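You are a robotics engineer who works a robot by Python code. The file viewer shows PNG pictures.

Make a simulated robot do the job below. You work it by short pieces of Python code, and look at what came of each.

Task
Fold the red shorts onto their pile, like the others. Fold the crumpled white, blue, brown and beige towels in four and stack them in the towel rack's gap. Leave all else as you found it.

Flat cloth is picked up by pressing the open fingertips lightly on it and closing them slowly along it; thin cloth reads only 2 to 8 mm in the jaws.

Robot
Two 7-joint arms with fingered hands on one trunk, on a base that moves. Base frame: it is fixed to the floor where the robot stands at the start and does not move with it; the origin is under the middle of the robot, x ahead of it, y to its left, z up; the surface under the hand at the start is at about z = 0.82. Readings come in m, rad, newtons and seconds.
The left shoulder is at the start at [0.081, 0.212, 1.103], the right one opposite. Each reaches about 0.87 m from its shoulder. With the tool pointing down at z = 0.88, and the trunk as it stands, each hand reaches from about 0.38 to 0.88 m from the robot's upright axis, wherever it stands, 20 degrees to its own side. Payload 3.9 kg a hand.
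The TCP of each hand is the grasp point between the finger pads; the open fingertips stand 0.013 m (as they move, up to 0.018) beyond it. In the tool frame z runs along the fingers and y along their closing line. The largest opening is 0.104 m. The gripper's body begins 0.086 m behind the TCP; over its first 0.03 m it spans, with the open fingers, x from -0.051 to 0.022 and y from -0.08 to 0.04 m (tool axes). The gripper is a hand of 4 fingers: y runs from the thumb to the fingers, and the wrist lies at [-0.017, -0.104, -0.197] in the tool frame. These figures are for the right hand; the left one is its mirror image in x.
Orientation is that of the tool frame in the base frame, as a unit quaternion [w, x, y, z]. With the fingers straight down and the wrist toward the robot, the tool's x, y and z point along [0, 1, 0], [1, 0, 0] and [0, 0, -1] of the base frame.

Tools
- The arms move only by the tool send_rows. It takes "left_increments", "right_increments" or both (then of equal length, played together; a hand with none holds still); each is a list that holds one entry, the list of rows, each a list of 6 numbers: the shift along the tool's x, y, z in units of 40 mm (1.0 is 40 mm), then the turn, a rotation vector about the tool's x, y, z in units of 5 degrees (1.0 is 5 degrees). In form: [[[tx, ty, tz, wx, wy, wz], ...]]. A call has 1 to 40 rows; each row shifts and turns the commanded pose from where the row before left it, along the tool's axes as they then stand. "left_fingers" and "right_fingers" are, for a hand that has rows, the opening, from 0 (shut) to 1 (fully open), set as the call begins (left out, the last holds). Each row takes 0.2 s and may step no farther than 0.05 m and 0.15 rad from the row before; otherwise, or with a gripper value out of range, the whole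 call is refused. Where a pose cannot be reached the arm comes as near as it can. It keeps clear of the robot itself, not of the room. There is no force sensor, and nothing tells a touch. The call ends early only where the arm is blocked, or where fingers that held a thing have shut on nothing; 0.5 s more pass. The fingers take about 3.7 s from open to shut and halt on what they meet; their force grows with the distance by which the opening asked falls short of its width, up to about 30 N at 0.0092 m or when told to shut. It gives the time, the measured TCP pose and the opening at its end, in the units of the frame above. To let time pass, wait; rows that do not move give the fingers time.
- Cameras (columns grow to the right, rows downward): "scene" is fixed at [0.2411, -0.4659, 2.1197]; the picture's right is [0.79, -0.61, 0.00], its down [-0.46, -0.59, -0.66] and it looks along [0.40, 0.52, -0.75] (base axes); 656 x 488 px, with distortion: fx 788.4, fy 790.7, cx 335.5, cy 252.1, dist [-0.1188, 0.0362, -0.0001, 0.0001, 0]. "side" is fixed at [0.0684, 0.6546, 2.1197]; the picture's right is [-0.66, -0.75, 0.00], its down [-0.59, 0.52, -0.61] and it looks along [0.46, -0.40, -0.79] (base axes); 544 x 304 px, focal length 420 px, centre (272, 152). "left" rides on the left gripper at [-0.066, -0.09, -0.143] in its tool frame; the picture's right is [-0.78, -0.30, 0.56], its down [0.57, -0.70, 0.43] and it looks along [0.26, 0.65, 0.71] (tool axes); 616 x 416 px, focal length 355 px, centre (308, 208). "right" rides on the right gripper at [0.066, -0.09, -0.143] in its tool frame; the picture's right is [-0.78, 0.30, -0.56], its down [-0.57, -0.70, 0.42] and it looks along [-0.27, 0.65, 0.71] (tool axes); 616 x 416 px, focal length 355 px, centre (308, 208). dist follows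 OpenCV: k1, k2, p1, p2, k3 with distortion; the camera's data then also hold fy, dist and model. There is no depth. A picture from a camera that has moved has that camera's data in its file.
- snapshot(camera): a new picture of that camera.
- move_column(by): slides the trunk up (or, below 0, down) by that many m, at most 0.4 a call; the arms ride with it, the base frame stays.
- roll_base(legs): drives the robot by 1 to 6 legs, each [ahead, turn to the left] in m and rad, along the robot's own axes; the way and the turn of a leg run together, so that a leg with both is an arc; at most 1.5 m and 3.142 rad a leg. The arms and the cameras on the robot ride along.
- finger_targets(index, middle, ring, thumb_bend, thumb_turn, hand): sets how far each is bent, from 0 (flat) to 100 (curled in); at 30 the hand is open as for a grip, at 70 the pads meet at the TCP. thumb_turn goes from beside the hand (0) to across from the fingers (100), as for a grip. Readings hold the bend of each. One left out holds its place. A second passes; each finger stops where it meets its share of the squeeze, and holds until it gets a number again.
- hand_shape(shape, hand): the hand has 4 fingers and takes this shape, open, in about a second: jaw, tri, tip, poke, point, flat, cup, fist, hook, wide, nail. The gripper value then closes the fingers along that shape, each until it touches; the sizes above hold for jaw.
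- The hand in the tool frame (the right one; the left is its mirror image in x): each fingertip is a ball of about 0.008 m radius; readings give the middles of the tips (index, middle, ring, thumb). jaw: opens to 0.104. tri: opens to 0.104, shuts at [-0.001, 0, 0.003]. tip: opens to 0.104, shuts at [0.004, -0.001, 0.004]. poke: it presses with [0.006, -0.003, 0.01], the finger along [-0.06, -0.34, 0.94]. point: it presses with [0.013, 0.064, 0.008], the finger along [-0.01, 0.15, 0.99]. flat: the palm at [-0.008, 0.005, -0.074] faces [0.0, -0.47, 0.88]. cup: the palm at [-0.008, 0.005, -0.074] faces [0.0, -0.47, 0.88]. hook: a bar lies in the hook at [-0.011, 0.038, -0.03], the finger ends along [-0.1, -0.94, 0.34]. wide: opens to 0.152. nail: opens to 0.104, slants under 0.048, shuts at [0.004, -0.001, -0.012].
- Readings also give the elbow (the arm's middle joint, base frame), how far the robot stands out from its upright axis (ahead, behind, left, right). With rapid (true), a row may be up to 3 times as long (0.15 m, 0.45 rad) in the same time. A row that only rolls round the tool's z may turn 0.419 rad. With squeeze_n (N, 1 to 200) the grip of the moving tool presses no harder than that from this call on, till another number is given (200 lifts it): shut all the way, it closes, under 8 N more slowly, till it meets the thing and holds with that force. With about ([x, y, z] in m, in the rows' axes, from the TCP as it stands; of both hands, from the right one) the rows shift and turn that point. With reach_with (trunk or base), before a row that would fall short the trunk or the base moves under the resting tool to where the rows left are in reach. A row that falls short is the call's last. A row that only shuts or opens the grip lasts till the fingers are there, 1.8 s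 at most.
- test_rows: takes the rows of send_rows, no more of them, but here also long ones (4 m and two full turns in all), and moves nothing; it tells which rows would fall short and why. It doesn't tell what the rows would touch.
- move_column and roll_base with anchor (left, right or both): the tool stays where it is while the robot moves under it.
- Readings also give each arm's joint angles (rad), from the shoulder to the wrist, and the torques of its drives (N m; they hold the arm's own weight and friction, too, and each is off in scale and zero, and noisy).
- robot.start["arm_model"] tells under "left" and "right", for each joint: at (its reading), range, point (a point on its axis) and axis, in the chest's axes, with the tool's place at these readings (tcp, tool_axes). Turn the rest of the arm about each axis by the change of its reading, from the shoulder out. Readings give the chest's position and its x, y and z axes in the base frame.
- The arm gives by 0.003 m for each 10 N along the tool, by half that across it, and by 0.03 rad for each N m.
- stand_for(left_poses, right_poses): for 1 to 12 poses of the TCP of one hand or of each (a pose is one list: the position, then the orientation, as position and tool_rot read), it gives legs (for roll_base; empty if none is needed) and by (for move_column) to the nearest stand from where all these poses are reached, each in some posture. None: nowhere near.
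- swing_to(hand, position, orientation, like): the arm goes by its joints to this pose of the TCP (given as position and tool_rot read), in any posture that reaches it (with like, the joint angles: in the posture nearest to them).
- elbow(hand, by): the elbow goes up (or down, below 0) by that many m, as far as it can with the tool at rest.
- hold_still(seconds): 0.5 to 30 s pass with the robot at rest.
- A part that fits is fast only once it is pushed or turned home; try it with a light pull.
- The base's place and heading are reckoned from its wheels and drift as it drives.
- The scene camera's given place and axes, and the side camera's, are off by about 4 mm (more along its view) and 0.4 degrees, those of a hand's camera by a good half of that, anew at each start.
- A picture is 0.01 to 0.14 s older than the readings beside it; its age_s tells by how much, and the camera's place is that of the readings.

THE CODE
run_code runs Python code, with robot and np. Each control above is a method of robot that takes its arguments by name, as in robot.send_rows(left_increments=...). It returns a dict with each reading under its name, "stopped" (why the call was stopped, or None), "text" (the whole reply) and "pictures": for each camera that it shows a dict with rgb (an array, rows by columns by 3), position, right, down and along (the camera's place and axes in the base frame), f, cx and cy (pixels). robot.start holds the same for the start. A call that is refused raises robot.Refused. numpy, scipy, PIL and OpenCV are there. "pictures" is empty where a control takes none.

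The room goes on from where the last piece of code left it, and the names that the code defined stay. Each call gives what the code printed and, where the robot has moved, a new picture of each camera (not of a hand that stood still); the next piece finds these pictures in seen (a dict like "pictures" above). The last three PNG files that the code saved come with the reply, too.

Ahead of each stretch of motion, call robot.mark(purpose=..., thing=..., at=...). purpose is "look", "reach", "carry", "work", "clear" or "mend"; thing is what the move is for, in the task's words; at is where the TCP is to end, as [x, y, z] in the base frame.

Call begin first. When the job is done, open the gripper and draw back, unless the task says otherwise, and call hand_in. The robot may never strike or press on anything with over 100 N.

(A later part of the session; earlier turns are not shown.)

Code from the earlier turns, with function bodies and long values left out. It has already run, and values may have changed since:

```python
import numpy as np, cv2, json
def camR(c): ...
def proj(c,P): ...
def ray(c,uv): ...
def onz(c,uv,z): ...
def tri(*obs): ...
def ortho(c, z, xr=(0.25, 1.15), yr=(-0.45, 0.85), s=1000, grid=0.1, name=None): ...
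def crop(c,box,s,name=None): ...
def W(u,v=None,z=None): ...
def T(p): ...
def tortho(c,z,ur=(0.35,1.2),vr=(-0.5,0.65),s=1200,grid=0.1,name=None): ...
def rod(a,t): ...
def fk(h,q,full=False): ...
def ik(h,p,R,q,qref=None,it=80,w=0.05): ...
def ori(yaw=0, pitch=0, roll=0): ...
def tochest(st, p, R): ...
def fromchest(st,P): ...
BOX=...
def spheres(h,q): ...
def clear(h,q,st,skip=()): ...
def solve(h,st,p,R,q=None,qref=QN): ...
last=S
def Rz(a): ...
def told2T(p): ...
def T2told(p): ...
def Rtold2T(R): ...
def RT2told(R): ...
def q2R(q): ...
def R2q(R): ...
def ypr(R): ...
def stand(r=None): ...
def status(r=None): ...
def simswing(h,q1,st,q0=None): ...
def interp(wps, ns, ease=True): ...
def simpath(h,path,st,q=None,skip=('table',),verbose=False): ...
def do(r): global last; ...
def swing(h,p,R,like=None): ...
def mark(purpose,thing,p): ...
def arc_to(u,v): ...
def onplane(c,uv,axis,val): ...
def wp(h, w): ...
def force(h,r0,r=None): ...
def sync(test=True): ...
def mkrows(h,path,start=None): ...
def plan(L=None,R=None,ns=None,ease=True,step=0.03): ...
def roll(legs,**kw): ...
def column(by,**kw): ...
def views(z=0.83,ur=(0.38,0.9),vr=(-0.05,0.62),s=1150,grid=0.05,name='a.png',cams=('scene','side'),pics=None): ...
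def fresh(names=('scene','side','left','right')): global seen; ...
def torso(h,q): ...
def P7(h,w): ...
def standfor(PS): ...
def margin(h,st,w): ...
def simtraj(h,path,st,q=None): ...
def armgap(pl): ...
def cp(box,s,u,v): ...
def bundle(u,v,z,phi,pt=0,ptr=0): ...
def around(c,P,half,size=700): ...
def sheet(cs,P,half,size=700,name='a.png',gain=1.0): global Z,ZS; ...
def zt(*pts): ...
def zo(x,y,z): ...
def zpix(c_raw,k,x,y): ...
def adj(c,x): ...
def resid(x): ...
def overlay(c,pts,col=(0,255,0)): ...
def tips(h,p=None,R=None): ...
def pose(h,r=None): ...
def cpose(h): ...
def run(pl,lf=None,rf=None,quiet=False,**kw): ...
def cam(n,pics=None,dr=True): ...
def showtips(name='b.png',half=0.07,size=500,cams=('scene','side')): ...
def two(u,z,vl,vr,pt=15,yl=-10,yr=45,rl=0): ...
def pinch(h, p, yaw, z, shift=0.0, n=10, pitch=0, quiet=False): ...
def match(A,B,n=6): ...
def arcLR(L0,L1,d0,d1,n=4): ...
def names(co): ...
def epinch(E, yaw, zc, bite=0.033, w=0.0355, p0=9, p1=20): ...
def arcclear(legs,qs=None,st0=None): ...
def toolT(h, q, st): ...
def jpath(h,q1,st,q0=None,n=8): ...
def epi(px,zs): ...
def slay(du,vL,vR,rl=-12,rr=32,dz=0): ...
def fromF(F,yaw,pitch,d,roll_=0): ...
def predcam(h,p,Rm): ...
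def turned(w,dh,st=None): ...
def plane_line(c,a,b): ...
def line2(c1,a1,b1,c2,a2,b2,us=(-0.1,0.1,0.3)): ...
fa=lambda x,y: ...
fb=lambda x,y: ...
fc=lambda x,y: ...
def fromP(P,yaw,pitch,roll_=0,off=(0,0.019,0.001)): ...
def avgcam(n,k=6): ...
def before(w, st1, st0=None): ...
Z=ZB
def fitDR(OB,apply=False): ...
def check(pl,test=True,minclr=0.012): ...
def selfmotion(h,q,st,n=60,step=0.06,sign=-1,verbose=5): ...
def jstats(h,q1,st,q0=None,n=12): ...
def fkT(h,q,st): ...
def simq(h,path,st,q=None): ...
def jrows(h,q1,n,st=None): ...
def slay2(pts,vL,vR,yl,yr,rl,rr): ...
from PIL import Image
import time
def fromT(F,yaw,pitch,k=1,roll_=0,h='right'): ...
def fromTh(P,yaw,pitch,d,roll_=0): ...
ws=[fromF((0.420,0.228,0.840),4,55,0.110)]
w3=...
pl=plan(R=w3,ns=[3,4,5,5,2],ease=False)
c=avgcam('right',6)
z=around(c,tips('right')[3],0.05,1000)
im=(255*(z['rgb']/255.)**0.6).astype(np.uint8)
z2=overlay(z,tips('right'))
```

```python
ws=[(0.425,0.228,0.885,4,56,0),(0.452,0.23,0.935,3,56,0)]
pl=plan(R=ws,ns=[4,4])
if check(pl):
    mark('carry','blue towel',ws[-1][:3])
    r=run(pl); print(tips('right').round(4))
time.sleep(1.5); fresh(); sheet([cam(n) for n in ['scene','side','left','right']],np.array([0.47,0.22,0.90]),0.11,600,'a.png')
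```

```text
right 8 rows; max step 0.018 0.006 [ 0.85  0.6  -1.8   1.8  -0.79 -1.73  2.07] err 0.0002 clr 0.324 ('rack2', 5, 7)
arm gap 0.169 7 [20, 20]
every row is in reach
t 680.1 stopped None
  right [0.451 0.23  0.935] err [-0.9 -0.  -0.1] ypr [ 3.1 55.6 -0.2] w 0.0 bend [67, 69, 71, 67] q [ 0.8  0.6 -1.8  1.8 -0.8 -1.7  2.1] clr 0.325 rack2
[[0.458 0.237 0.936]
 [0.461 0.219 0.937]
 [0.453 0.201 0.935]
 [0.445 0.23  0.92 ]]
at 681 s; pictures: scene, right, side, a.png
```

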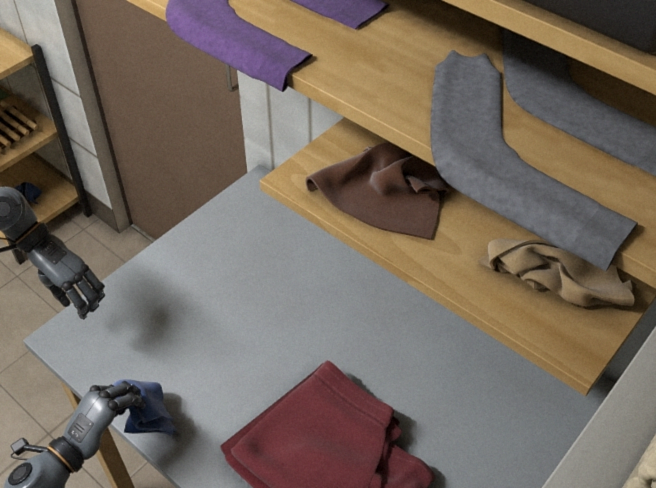

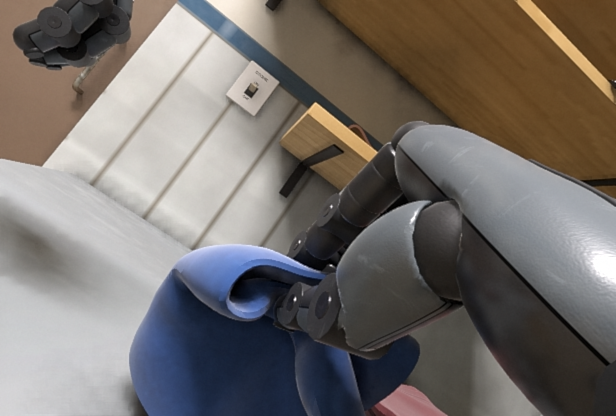

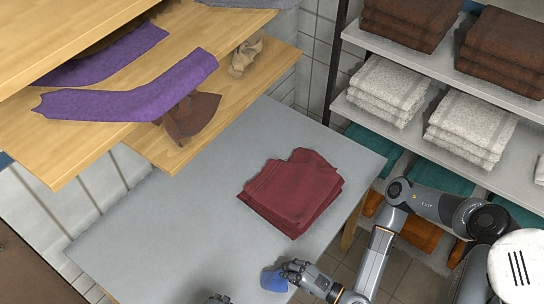

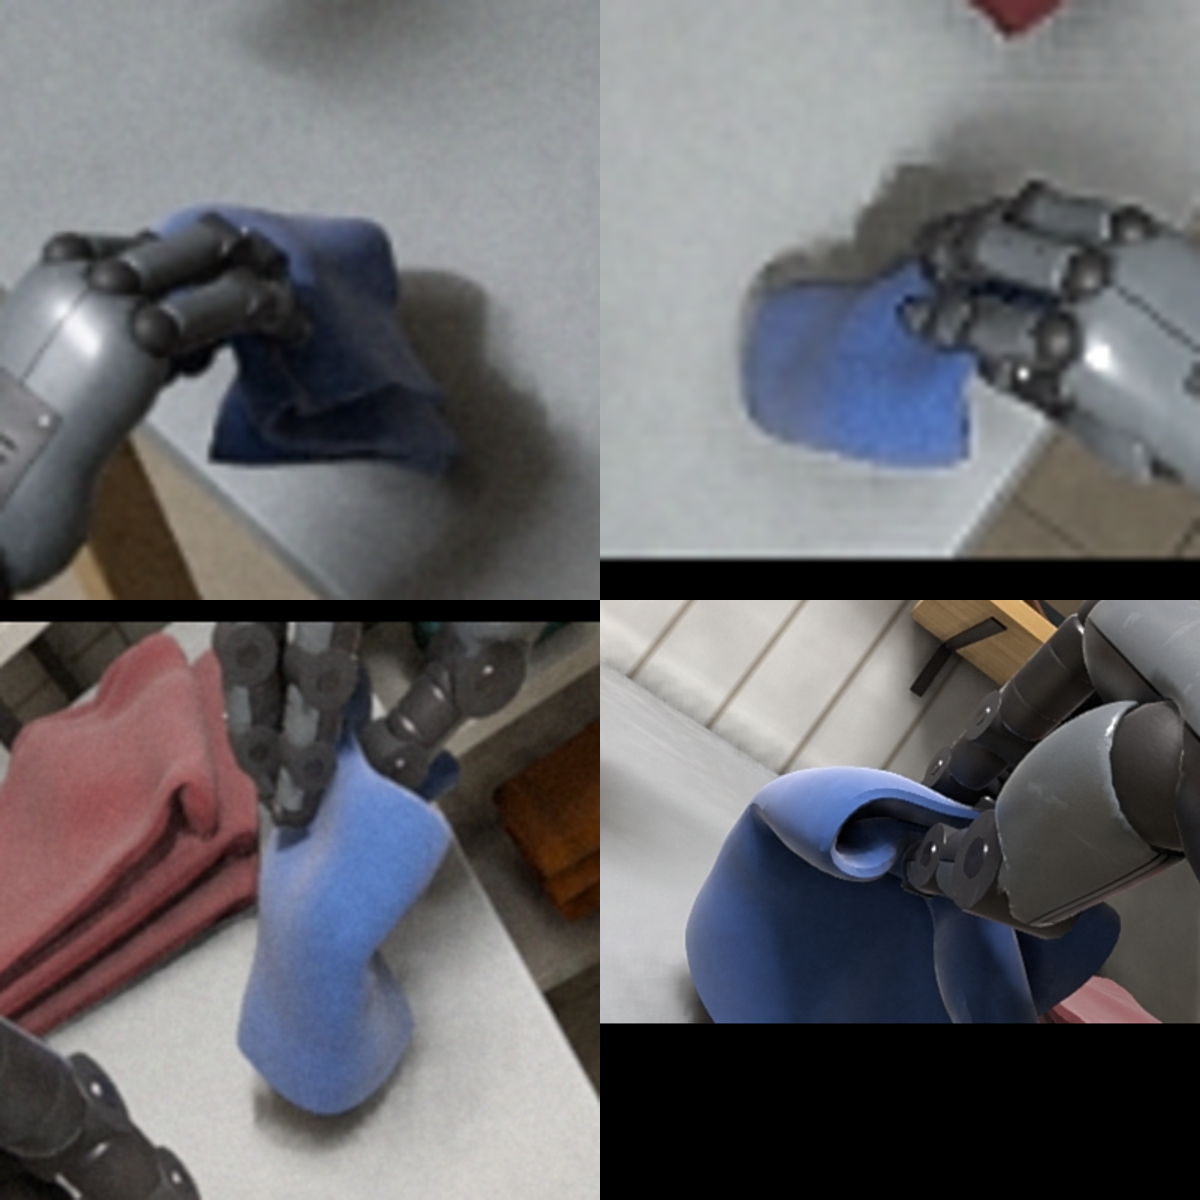

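```python
print(BOX)
wr=(0.475,0.082,1.08,0,55,0); wl=(0.497,0.322,1.12,-38,20,0)
pl=plan(L=[wl],R=[wr],ns=[10]); print(check(pl))
```

```text
{'table': ((0.42, -0.415, 0.74), (1.115, 0.565, 0.82)), 'low': ((0.822, -0.412, 1.133), (1.12, 0.256, 1.158)), 'sock': ((0.72, -0.42, 1.46), (1.12, 0.6, 1.51)), 'top': ((0.74, -0.42, 1.78), (1.12, 0.6, 1.85)), 'wall': ((1.115, -1, 0), (1.3, 0.7, 2.2)), 'rack1': ((-0.33, -0.9, 0.858), (0.76, -0.478, 0.889)), 'rack2': ((-0.33, -0.9, 1.205), (0.75, -0.475, 1.24)), 'rack3': ((-0.33, -0.9, 1.56), (0.75, -0.475, 1.61)), 'post': ((0.73, -0.52, 0), (0.79, -0.465, 2)), 'post2': ((-0.37, -0.52, 0), (-0.3, -0.465, 2)), 'stackW': ((0.08, -0.78, 0.887), (0.72, -0.52, 1.01)), 'stackB': ((-0.3, -0.85, 1.24), (0.72, -0.53, 1.42))}
left 10 rows; max step 0.026 0.099 [ 1.02  1.42 -1.04  2.3   1.   -0.58  0.67] err 0.0002 clr 0.289 ('low', 19, 6)
right 10 rows; max step 0.027 0.007 [ 0.96  1.31 -1.68  2.39 -0.7  -1.56  2.04] err 0.0 clr 0.162 ('rack2', 5, 9)
arm gap 0.162 0 [20, 20]
every row is in reach
True
at 681 s; pictures: scene, side
```

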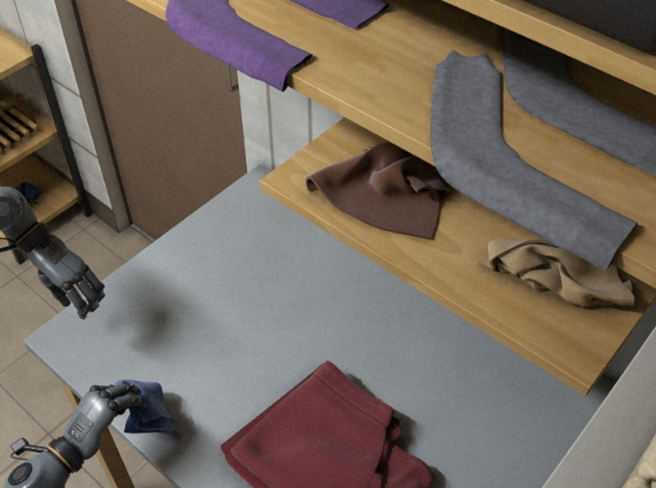

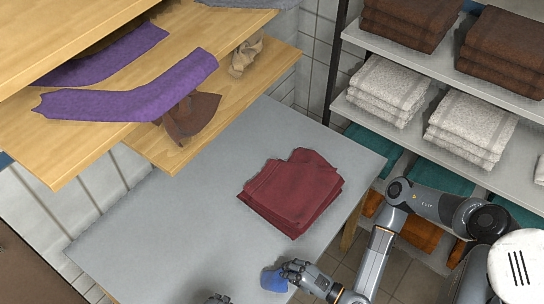

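```python
st=stand()
wr=(0.475,0.082,1.07,0,55,0); wl=(0.497,0.322,1.11,-38,20,0)
pl=plan(L=[wl],R=[wr],ns=[10])
qs={h:simpath(h,pl[h],st)[0] for h in pl}
dh=-76.5-st[2]
print(arcclear([(0,np.radians(dh))],qs))
st1=(st[0],st[1],-76.5,st[3])
OFF=(0,-0.004,0.004)
dz=0.02
way=[(-0.11,-0.53,1.05,-88,58),(-0.15,-0.715,1.03,-96,64),(-0.14,-0.708,1.005,-94,61),(-0.115,-0.684,0.983,-88,56),(-0.105,-0.645,0.96,-81,48),(-0.104,-0.615,0.94,-78,42),(-0.104,-0.592,0.922,-75,36)]
ws=[fromP((a,b,c+dz),y,p,off=OFF) for a,b,c,y,p in way]
w0=turned(wr,dh); print(np.round(w0,3))
path=interp([wp('right',w) for w in [w0]+ws],[5,7,2,2,2,2,2],False)
simpath('right',path,st1,qs['right'],verbose=True)
```

```text
({'left': (0.097, 'rack2', 19, -76), 'right': (0.085, 'rack2', 5, -27)}, array([ -0.051,   0.188, -76.5  ,   1.248]))
[ -0.082  -0.347   1.07  -81.908  55.      0.   ]
0 [-0.088 -0.384  1.071] [ 0.98  1.3  -1.66  2.28 -0.67 -1.5   2.09] 0.0 (np.float64(0.119), 'rack2', 19)
1 [-0.093 -0.422  1.073] [ 1.01  1.29 -1.64  2.18 -0.62 -1.43  2.12] 0.0 (np.float64(0.087), 'rack2', 19)
2 [-0.099 -0.46   1.074] [ 1.03  1.27 -1.62  2.07 -0.59 -1.37  2.14] 0.0 (np.float64(0.06), 'rack2', 19)
3 [-0.104 -0.496  1.075] [ 1.06  1.24 -1.6   1.96 -0.57 -1.31  2.17] 0.0 (np.float64(0.043), 'rack2', 19)
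4 [-0.11  -0.529  1.076] [ 1.07  1.2  -1.59  1.84 -0.55 -1.25  2.19] 0.0 (np.float64(0.041), 'rack2', 19)
5 [-0.116 -0.562  1.075] [ 1.09  1.15 -1.59  1.72 -0.55 -1.21  2.22] 0.0 (np.float64(0.042), 'rack2', 19)
6 [-0.124 -0.597  1.074] [ 1.1   1.09 -1.58  1.57 -0.55 -1.15  2.26] 0.0 (np.float64(0.044), 'rack2', 19)
7 [-0.131 -0.632  1.071] [ 1.12  1.02 -1.59  1.4  -0.55 -1.1   2.3 ] 0.0 (np.float64(0.047), 'rack2', 19)
8 [-0.138 -0.663  1.068] [ 1.13  0.94 -1.59  1.22 -0.57 -1.05  2.35] 0.0 (np.float64(0.051), 'rack2', 19)
9 [-0.144 -0.689  1.065] [ 1.14  0.86 -1.6   1.05 -0.58 -1.    2.4 ] 0.0 (np.float64(0.048), 'post2', 12)
10 [-0.148 -0.707  1.06 ] [ 1.15  0.79 -1.62  0.91 -0.6  -0.96  2.45] 0.0 (np.float64(0.043), 'post2', 11)
11 [-0.15  -0.713  1.055] [ 1.15  0.76 -1.63  0.84 -0.61 -0.94  2.48] 0.0 (np.float64(0.041), 'post2', 11)
12 [-0.147 -0.711  1.044] [ 1.14  0.75 -1.63  0.84 -0.61 -0.93  2.49] 0.0001 (np.float64(0.043), 'post2', 11)
13 [-0.14  -0.706  1.03 ] [ 1.13  0.75 -1.64  0.85 -0.61 -0.9   2.49] 0.0 (np.float64(0.046), 'post2', 11)
14 [-0.127 -0.697  1.019] [ 1.13  0.77 -1.64  0.9  -0.61 -0.88  2.49] 0.0 (np.float64(0.049), 'post2', 12)
15 [-0.115 -0.683  1.009] [ 1.12  0.81 -1.65  0.99 -0.62 -0.84  2.49] 0.0 (np.float64(0.05), 'post2', 12)
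16 [-0.109 -0.664  0.997] [ 1.12  0.88 -1.65  1.1  -0.62 -0.79  2.47] 0.0 (np.float64(0.047), 'post2', 12)
17 [-0.105 -0.645  0.986] [ 1.12  0.94 -1.66  1.2  -0.61 -0.73  2.45] 0.0 (np.float64(0.048), 'post2', 12)
18 [-0.104 -0.629  0.975] [ 1.12  0.98 -1.67  1.27 -0.58 -0.71  2.42] 0.0 (np.float64(0.051), 'post2', 12)
19 [-0.104 -0.615  0.966] [ 1.12  1.01 -1.68  1.32 -0.55 -0.68  2.39] 0.0 (np.float64(0.055), 'post2', 13)
20 [-0.104 -0.604  0.957] [ 1.12  1.04 -1.69  1.36 -0.52 -0.64  2.37] 0.0 (np.float64(0.055), 'post2', 13)
21 [-0.104 -0.593  0.948] [ 1.13  1.06 -1.71  1.4  -0.49 -0.6   2.34] 0.0 (np.float64(0.056), 'post2', 13)
at 681 s; pictures: none, as the robot has not moved
```

```python
if check(pl):
    mark('carry','blue towel',w0[:3])
    r=run(pl)
    if not r.get('stopped'):
        r=roll([(0,np.radians(dh))])
time.sleep(1); fresh()
Image.fromarray(cam('left')['rgb']).resize((1232,832),Image.LANCZOS).save('left.png')
Image.fromarray(cam('right')['rgb']).resize((1232,832),Image.LANCZOS).save('right.png')
```

```text
left 10 rows; max step 0.025 0.099 [ 1.    1.41 -1.04  2.29  0.97 -0.58  0.68] err 0.0002 clr 0.289 ('low', 19, 6)
right 10 rows; max step 0.026 0.007 [ 0.95  1.29 -1.7   2.36 -0.72 -1.57  2.05] err 0.0 clr 0.164 ('rack2', 5, 9)
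arm gap 0.162 0 [20, 20]
every row is in reach
t 683.3 stopped None
  left [0.497 0.322 1.11 ] err [-0.1  0.1 -0.4] ypr [-37.8  19.6  -0.1] w 0.0382 bend [56, 56, 56, 55] q [ 1.   1.4 -1.   2.3  1.  -0.6  0.6] clr 0.285 low
  right [0.475 0.082 1.07 ] err [ 0.2 -0.5  0.3] ypr [-0.2 54.9  0. ] w 0.0 bend [68, 69, 71, 67] q [ 0.9  1.3 -1.7  2.4 -0.7 -1.6  2. ] clr 0.164 rack2
t 687.4 stopped None stand [ -0.05    0.188 -76.915   1.248] out [0.63, 0.24, 0.54, 0.54]
  left [ 0.156 -0.351  1.11 ] ypr [-120.3   19.6   -0.1] w 0.0382 bend [56.0, 56.0, 56.0, 55.0, 100.0] q [ 0.99  1.4  -1.02  2.26  1.03 -0.58  0.62] clr (np.float64(0.087), 'rack2', 19)
  right [-0.085 -0.347  1.07 ] ypr [-82.6  55.1  -0. ] w 0.0 bend [69.0, 68.0, 71.0, 67.0, 100.0] q [ 0.94  1.29 -1.69  2.36 -0.72 -1.57  2.05] clr (np.float64(0.152), 'rack2', 19)
at 688 s; pictures: scene, right, left, side, left.png, right.png
```

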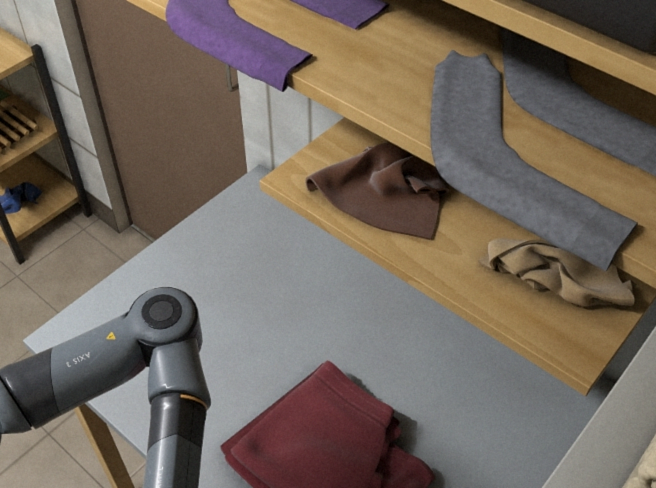

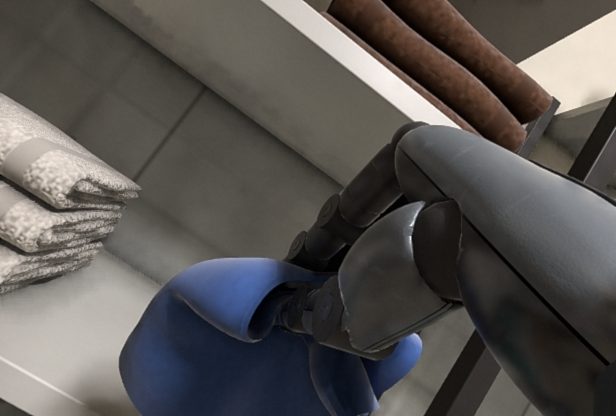

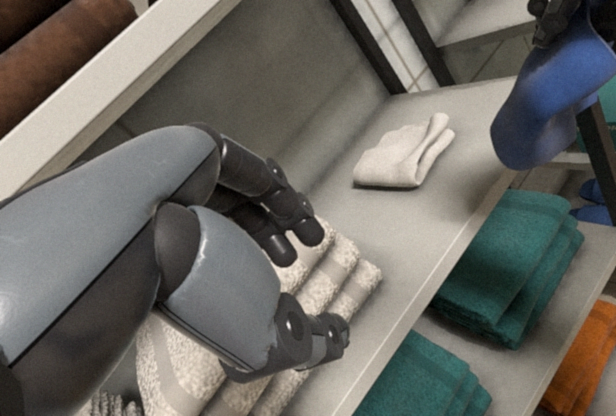

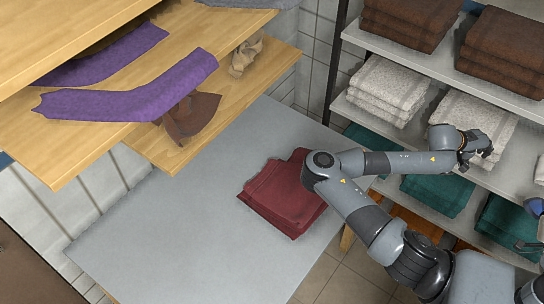

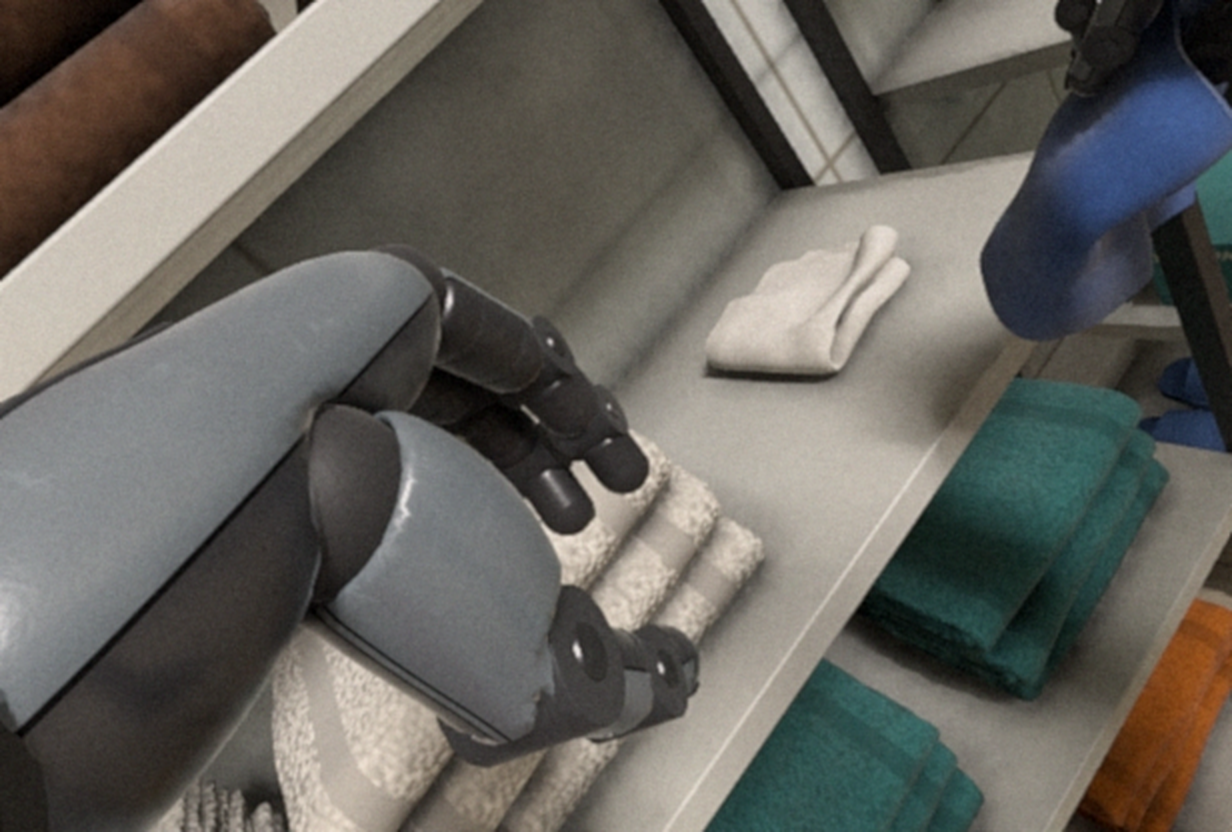

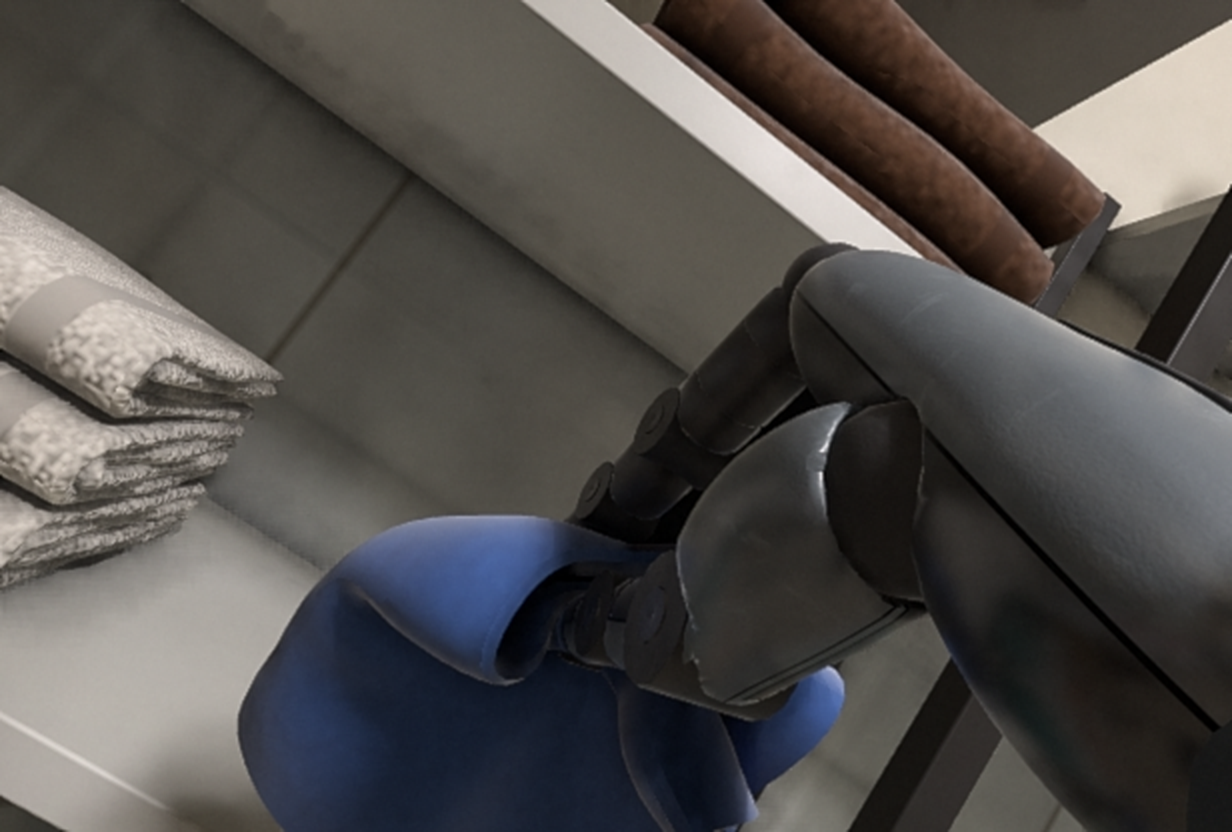

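```python
cl=avgcam('left',5); cr=avgcam('right',3)
for nm,uv,z in [('near-left',(838,371),0.892),('far-left',(707,364),0.892),('near-right low',(908,272),0.897),('near-right top',(880,228),0.93),('far-right',(770,265),0.90),('shelf front',(668,828),0.887),('shelf front',(930,452),0.887),('back corner',(782,190),0.887),('stack corner',(763,560),0.887)]:
    print(nm,onz(cl,(uv[0]/2,uv[1]/2),z).round(3))
sheet([cl,cr],pose('right')[0]+[0,-0.01,-0.05],0.10,700,'a.png',gain=1.5)
z=around(cl,np.array([-0.115,-0.628,0.9]),0.11,700); Image.fromarray(z['rgb']).save('b.png')
print(tips('right').round(3))
```

```text
near-left [-0.07  -0.591  0.892]
far-left [-0.057 -0.746  0.892]
near-right low [-0.168 -0.589  0.897]
near-right top [-0.183 -0.608  0.93 ]
far-right [-0.179 -0.758  0.9  ]
shelf front [ 0.238 -0.483  0.887]
shelf front [-0.023 -0.484  0.887]
back corner [-0.319 -0.871  0.887]
stack corner [ 0.084 -0.543  0.887]
[[-0.079 -0.352  1.071]
 [-0.095 -0.358  1.072]
 [-0.115 -0.354  1.07 ]
 [-0.09  -0.342  1.055]]
at 688 s; pictures: a.png, b.png
```

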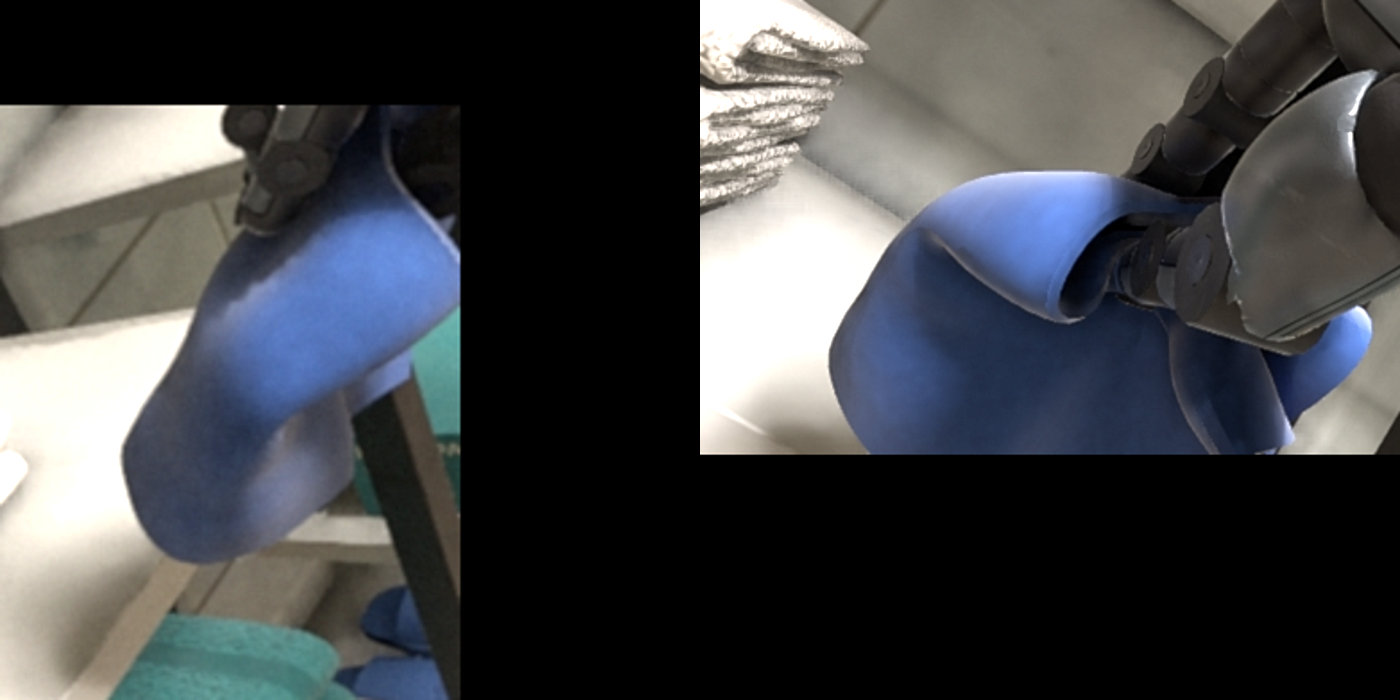

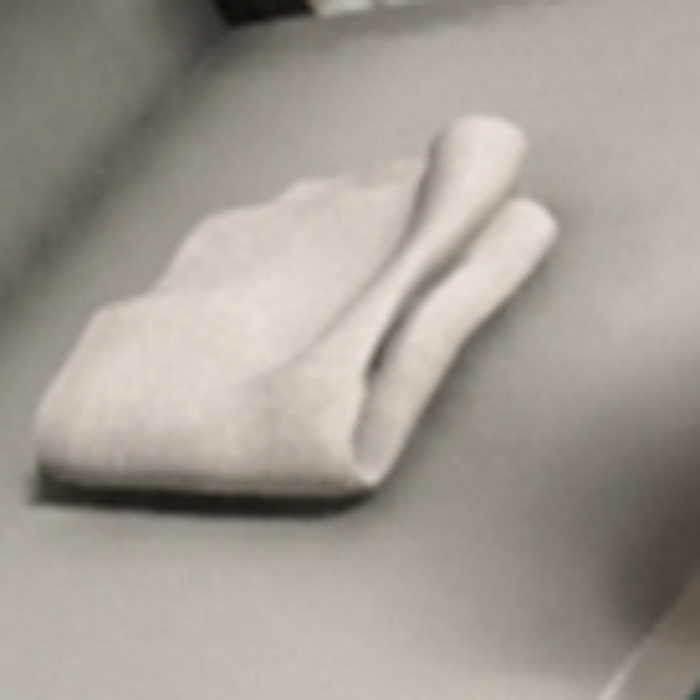

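```python
print(cl['position'])
for nm,uv in [('near-left',(372,483)),('far-left',(38,462)),('far-left top',(100,310)),('near-right low',(556,228)),('near-right top',(490,116)),('far mid',(205,217)),('far right',(300,183)),('right edge',(420,158))]:
    print(nm,[onz(z,uv,zz).round(3)[:2].tolist() for zz in (0.89,0.90,0.915,0.93)])
views(z=0.90,ur=(-0.35,0.12),vr=(-0.88,-0.44),s=1600,grid=0.05,cams=('left',))
```

```text
[ 0.166 -0.203  1.214]
near-left [[-0.074, -0.596], [-0.066, -0.584], [-0.055, -0.566], [-0.044, -0.548]]
far-left [[-0.063, -0.756], [-0.056, -0.739], [-0.045, -0.713], [-0.035, -0.687]]
far-left top [[-0.14, -0.793], [-0.131, -0.775], [-0.117, -0.747], [-0.103, -0.72]]
near-right low [[-0.18, -0.6], [-0.169, -0.588], [-0.153, -0.569], [-0.137, -0.551]]
near-right top [[-0.236, -0.664], [-0.224, -0.65], [-0.205, -0.629], [-0.187, -0.607]]
far mid [[-0.191, -0.775], [-0.18, -0.757], [-0.164, -0.73], [-0.147, -0.704]]
far right [[-0.208, -0.735], [-0.196, -0.718], [-0.179, -0.694], [-0.162, -0.669]]
right edge [[-0.217, -0.682], [-0.205, -0.667], [-0.187, -0.645], [-0.17, -0.623]]
at 688 s; pictures: a.png
```

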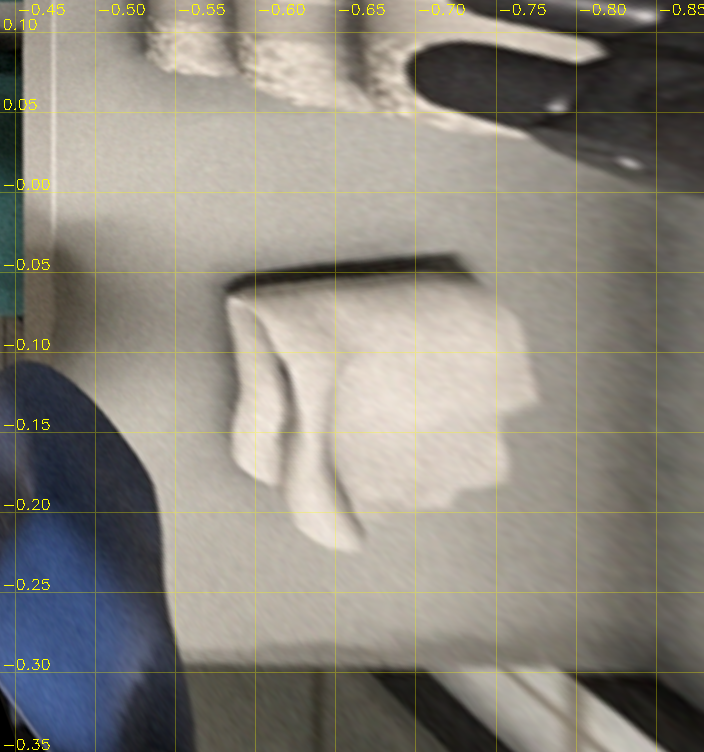

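```python
way=[(-0.105,-0.53,1.07,-86,58),(-0.122,-0.705,1.06,-90,62),(-0.120,-0.712,1.03,-89,60)]
ws=[fromP((a,b,c),y,p,off=OFF) for a,b,c,y,p in way]
pl=plan(R=ws,ns=[7,8,4])
if check(pl):
    mark('carry','blue towel',(-0.107,-0.605,0.948))
    r=run(pl)
time.sleep(2); fresh()
sheet([avgcam('left',4),avgcam('right',3)],np.array([-0.115,-0.68,0.96]),0.12,700,'a.png',gain=1.2)
```

```text
right 19 rows; max step 0.030 0.016 [ 1.15  0.73 -1.63  0.82 -0.68 -0.8   2.56] err 0.0002 clr 0.041 ('rack2', 19, 5)
arm gap 0.185 5 [20, 21]
every row is in reach
t 691.7 stopped None
  right [-0.119 -0.711  1.035] err [ 0.8 -0.4 -0.2] ypr [-88.5  60.2  -0.2] w 0.0 bend [69, 68, 71, 67] q [ 1.1  0.7 -1.6  0.8 -0.7 -0.8  2.6] clr 0.041 post2
at 692 s; pictures: scene, right, side, a.png
```

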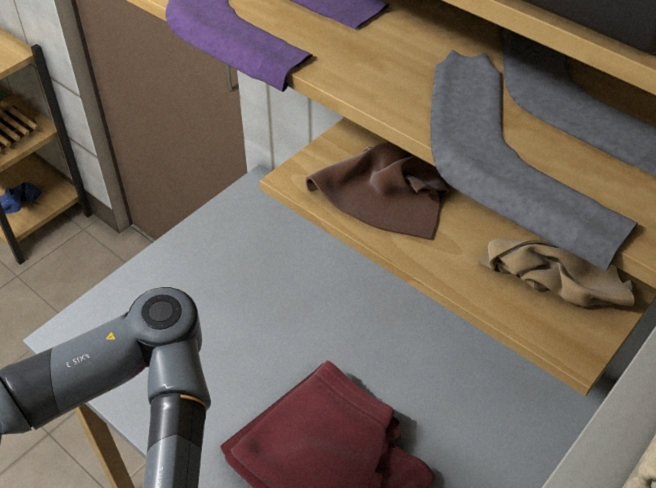

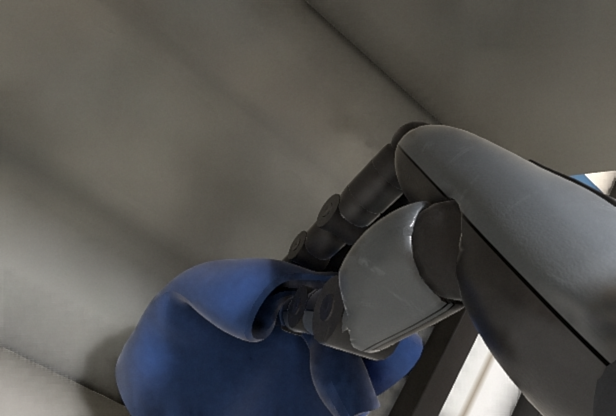

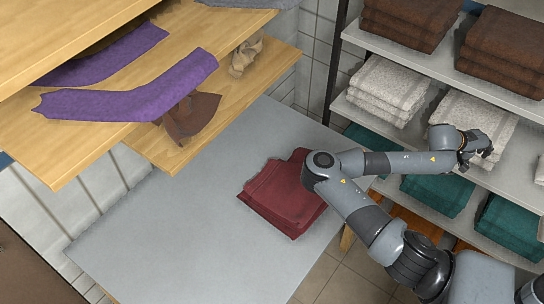

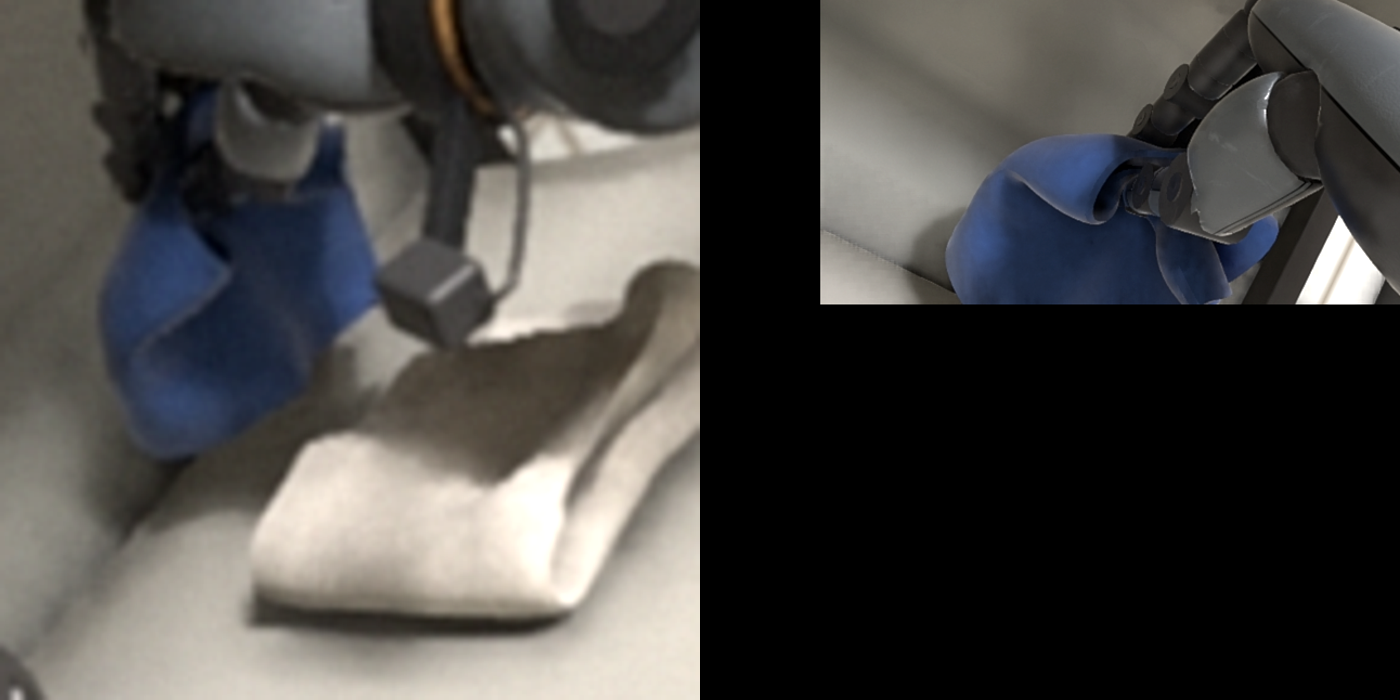

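```python
for nm,uv,us in [('bottom-left',(170,456),(-0.06,-0.08,-0.10)),('left',(100,320),(-0.06,-0.08,-0.10)),('bottom mid',(305,390),(-0.11,-0.13,-0.15)),('bottom right',(378,305),(-0.16,-0.18,-0.2)),('near-left',(230,270),(-0.06,-0.08))]:
    print(nm,[onplane(Z[0],uv,0,u).round(3).tolist() for u in us])
print(zt((230,270),(1097,220)), zt((128,355),(1010,175)))
match([(100,320),(115,400),(150,450)],[(1000,170),(960,210),(945,255),(958,300)],3)
```

```text
bottom-left [[-0.06, -0.73, 0.966], [-0.08, -0.777, 0.944], [-0.1, -0.824, 0.921]]
left [[-0.06, -0.703, 1.03], [-0.08, -0.747, 1.013], [-0.1, -0.792, 0.997]]
bottom mid [[-0.11, -0.715, 0.949], [-0.13, -0.752, 0.929], [-0.15, -0.789, 0.91]]
bottom right [[-0.16, -0.724, 0.943], [-0.18, -0.756, 0.926], [-0.2, -0.788, 0.91]]
near-left [[-0.06, -0.614, 1.043], [-0.08, -0.651, 1.028]]
(array([-0.119, -0.723,  0.998]), array([0.001, 0.001])) (array([-0.077, -0.745,  0.994]), array([0.004, 0.004]))
[100. 320.] [1000.  170.] (array([-0.075, -0.747,  1.002]), array([0.013, 0.013]))
[108. 360.] [1000.  170.] (array([-0.073, -0.754,  0.994]), array([0.005, 0.005]))
[115. 400.] [993. 177.] (array([-0.07 , -0.76 ,  0.983]), array([0., 0.]))
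[115. 400.] [993. 177.] (array([-0.07 , -0.76 ,  0.983]), array([0., 0.]))
[132. 425.] [977. 193.] (array([-0.068, -0.757,  0.973]), array([0., 0.]))
[150. 450.] [959. 212.] (array([-0.066, -0.755,  0.962]), array([0., 0.]))
at 692 s; pictures: none, as the robot has not moved
```

```python
way=[(-0.116,-0.690,1.008,-87,57),(-0.112,-0.668,0.988,-85,52),(-0.109,-0.640,0.967,-83,46),(-0.108,-0.620,0.952,-82,40),(-0.108,-0.608,0.942,-81,36)]
ws=[fromP((a,b,c),y,p,off=OFF) for a,b,c,y,p in way]
pl=plan(R=ws,ns=[3,2,3,2,2])
if check(pl):
    r=run(pl)
time.sleep(2); fresh()
sheet([avgcam('left',4),avgcam('right',3)],np.array([-0.115,-0.64,0.93]),0.12,700,'a.png',gain=1.2); print(tips('right').round(3))
```

```text
right 12 rows; max step 0.015 0.053 [ 1.11  0.99 -1.66  1.36 -0.35 -0.69  2.22] err 0.0002 clr 0.042 ('post2', 11, 0)
arm gap 0.25 11 [20, 21]
every row is in reach
t 695.1 stopped None
  right [-0.107 -0.609  0.949] err [ 0.6 -0.5  1.3] ypr [-80.6  36.3  -0.1] w 0.0 bend [70, 70, 71, 67] q [ 1.1  1.  -1.7  1.4 -0.4 -0.7  2.2] clr 0.065 rack1
[[-0.1   -0.612  0.947]
 [-0.118 -0.619  0.948]
 [-0.137 -0.616  0.949]
 [-0.113 -0.6    0.935]]
at 695 s; pictures: scene, right, side, a.png
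```

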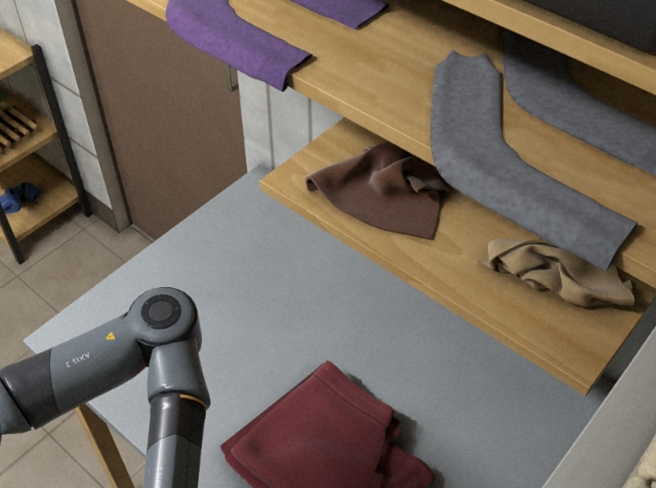

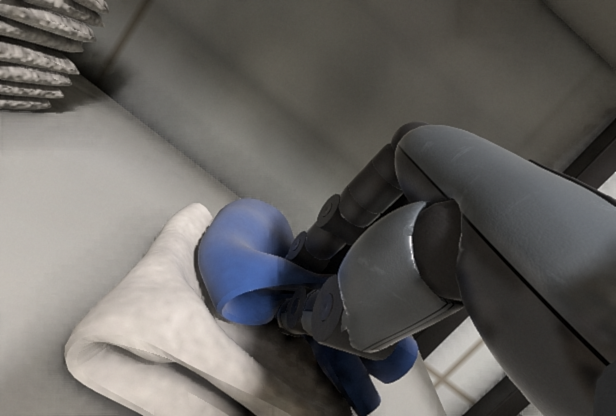

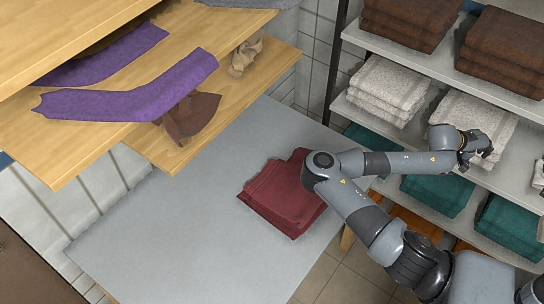

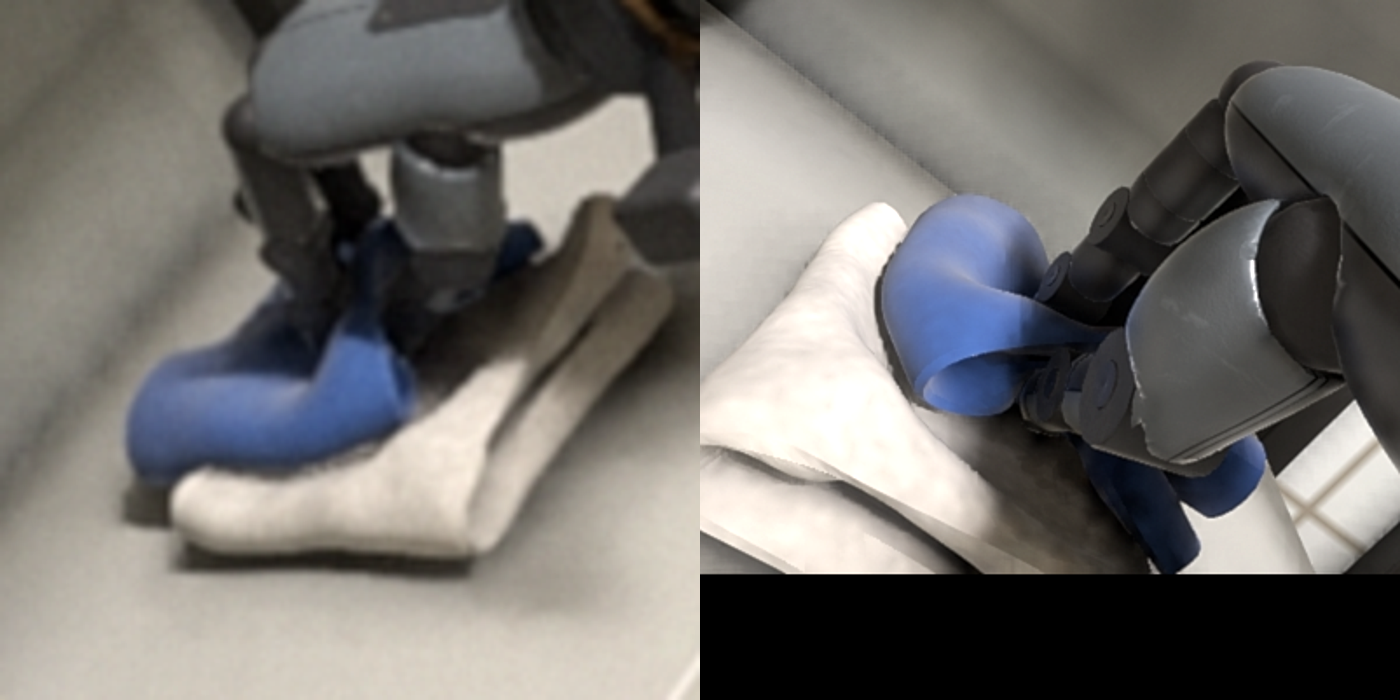

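```python
cl=avgcam('left',5); cr=avgcam('right',3)
Z=[around(cl,np.array([-0.115,-0.64,0.93]),0.12,700),around(cr,np.array([-0.09,-0.62,0.92]),0.12,700)]
Image.fromarray(np.hstack([z['rgb'] for z in Z])).save('a.png')
for nm,uv in [('w near-left',(480,550)),('w far-left',(175,515)),('w near-right',(672,290)),('b far-left',(130,450)),('b near-left',(412,395))]:
    print(nm,[onz(Z[0],uv,zz).round(3)[:2].tolist() for zz in (0.89,0.90,0.915,0.93)])
Image.fromarray(cr['rgb']).resize((1232,832),Image.LANCZOS).save('right.png')
```

```text
w near-left [[-0.07, -0.576], [-0.063, -0.564], [-0.052, -0.547], [-0.041, -0.53]]
w far-left [[-0.066, -0.731], [-0.059, -0.714], [-0.048, -0.69], [-0.038, -0.665]]
w near-right [[-0.184, -0.577], [-0.173, -0.565], [-0.157, -0.548], [-0.141, -0.531]]
b far-left [[-0.097, -0.793], [-0.088, -0.774], [-0.076, -0.747], [-0.064, -0.72]]
b near-left [[-0.134, -0.655], [-0.125, -0.641], [-0.111, -0.62], [-0.097, -0.599]]
at 695 s; pictures: a.png, right.png
```

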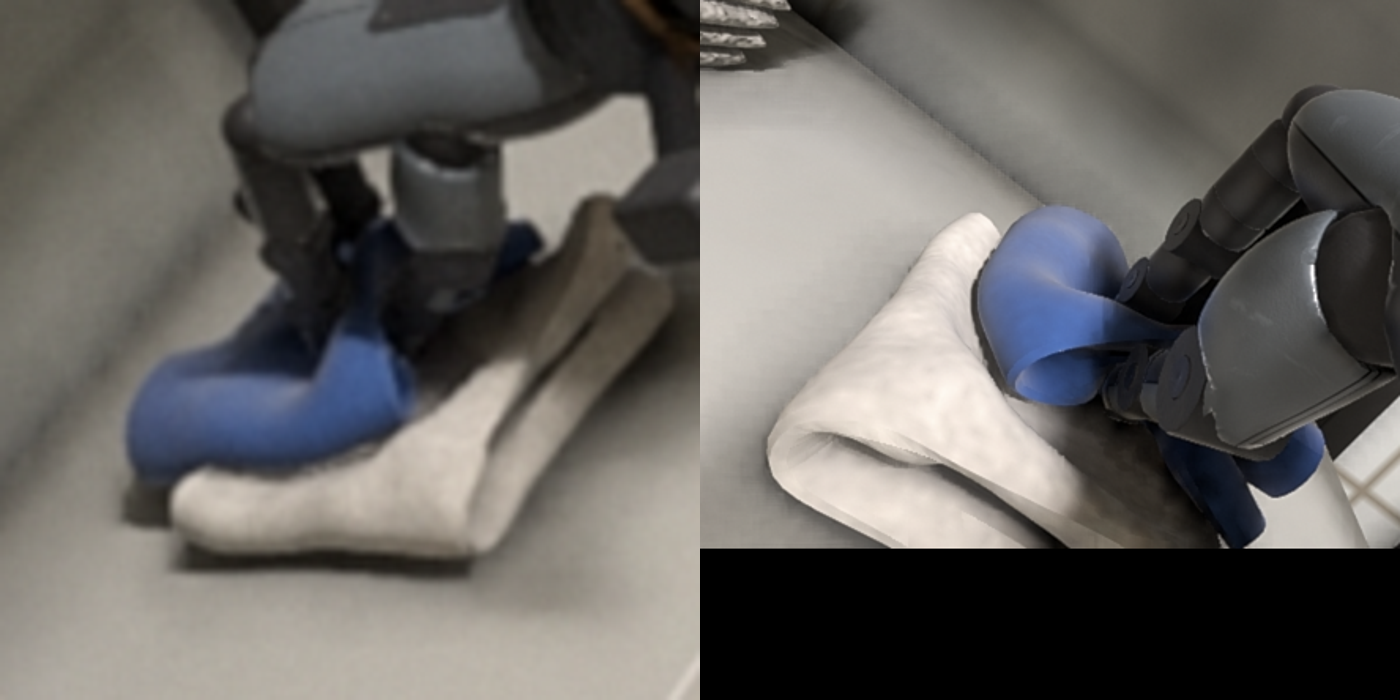

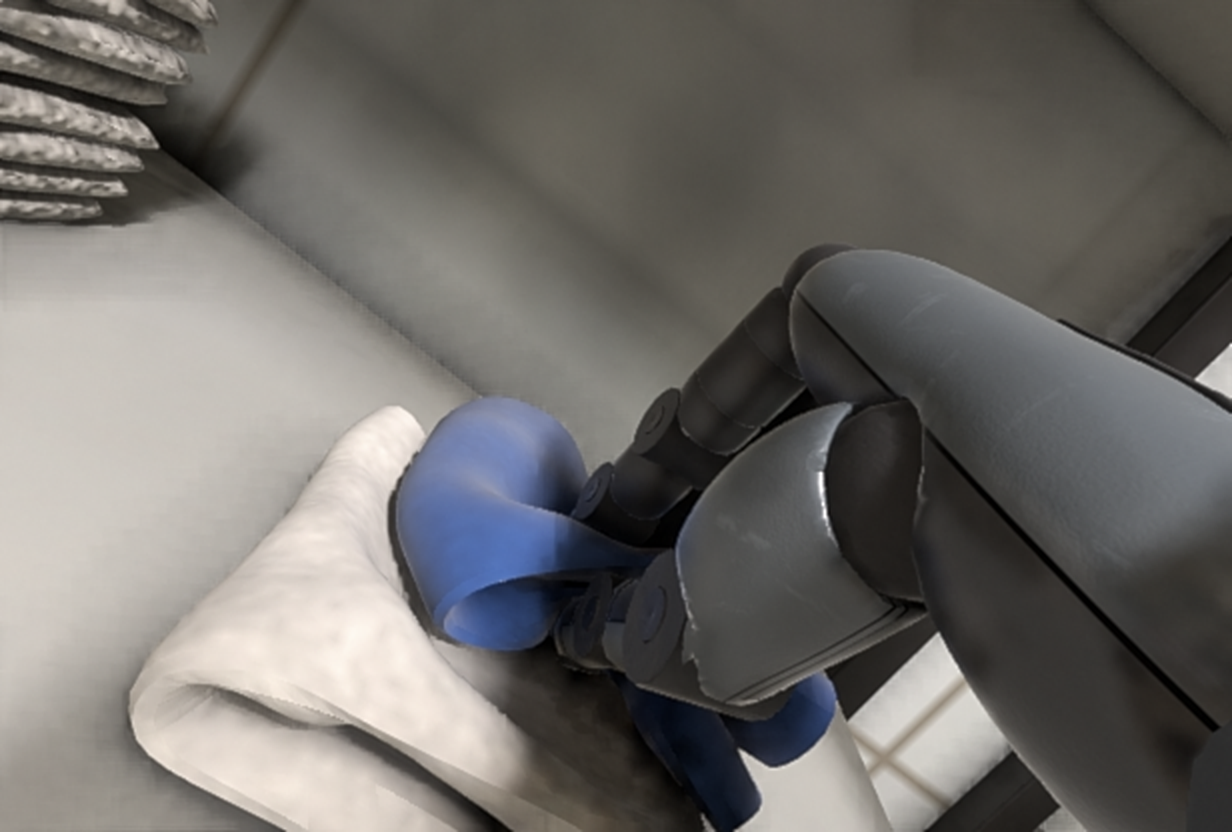

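```python
print('w near-left',zt((478,535),(770,455)))
print('w far-left',zt((180,490),(975,215)))
print('b near-left',zt((400,405),(1012,385)), zt((385,350),(1040,355)))
print('b far-left',zt((160,368),(1055,207)),zt((130,440),(1000,240)))
print('b near right',zt((535,245),(1250,540)),zt((520,222),(1320,470)))
```

```text
w near-left (array([-0.05 , -0.535,  0.921]), array([0.006, 0.006]))
w far-left (array([-0.039, -0.654,  0.935]), array([0.006, 0.006]))
b near-left (array([-0.084, -0.585,  0.932]), array([0.008, 0.008])) (array([-0.084, -0.577,  0.951]), array([0.011, 0.011]))
b far-left (array([-0.064, -0.664,  0.96 ]), array([0.012, 0.012])) (array([-0.052, -0.69 ,  0.93 ]), array([0.017, 0.017]))
b near right (array([-0.226, -0.671,  0.876]), array([0., 0.])) (array([-0.142, -0.561,  0.966]), array([0.007, 0.007]))
at 695 s; pictures: none, as the robot has not moved
```

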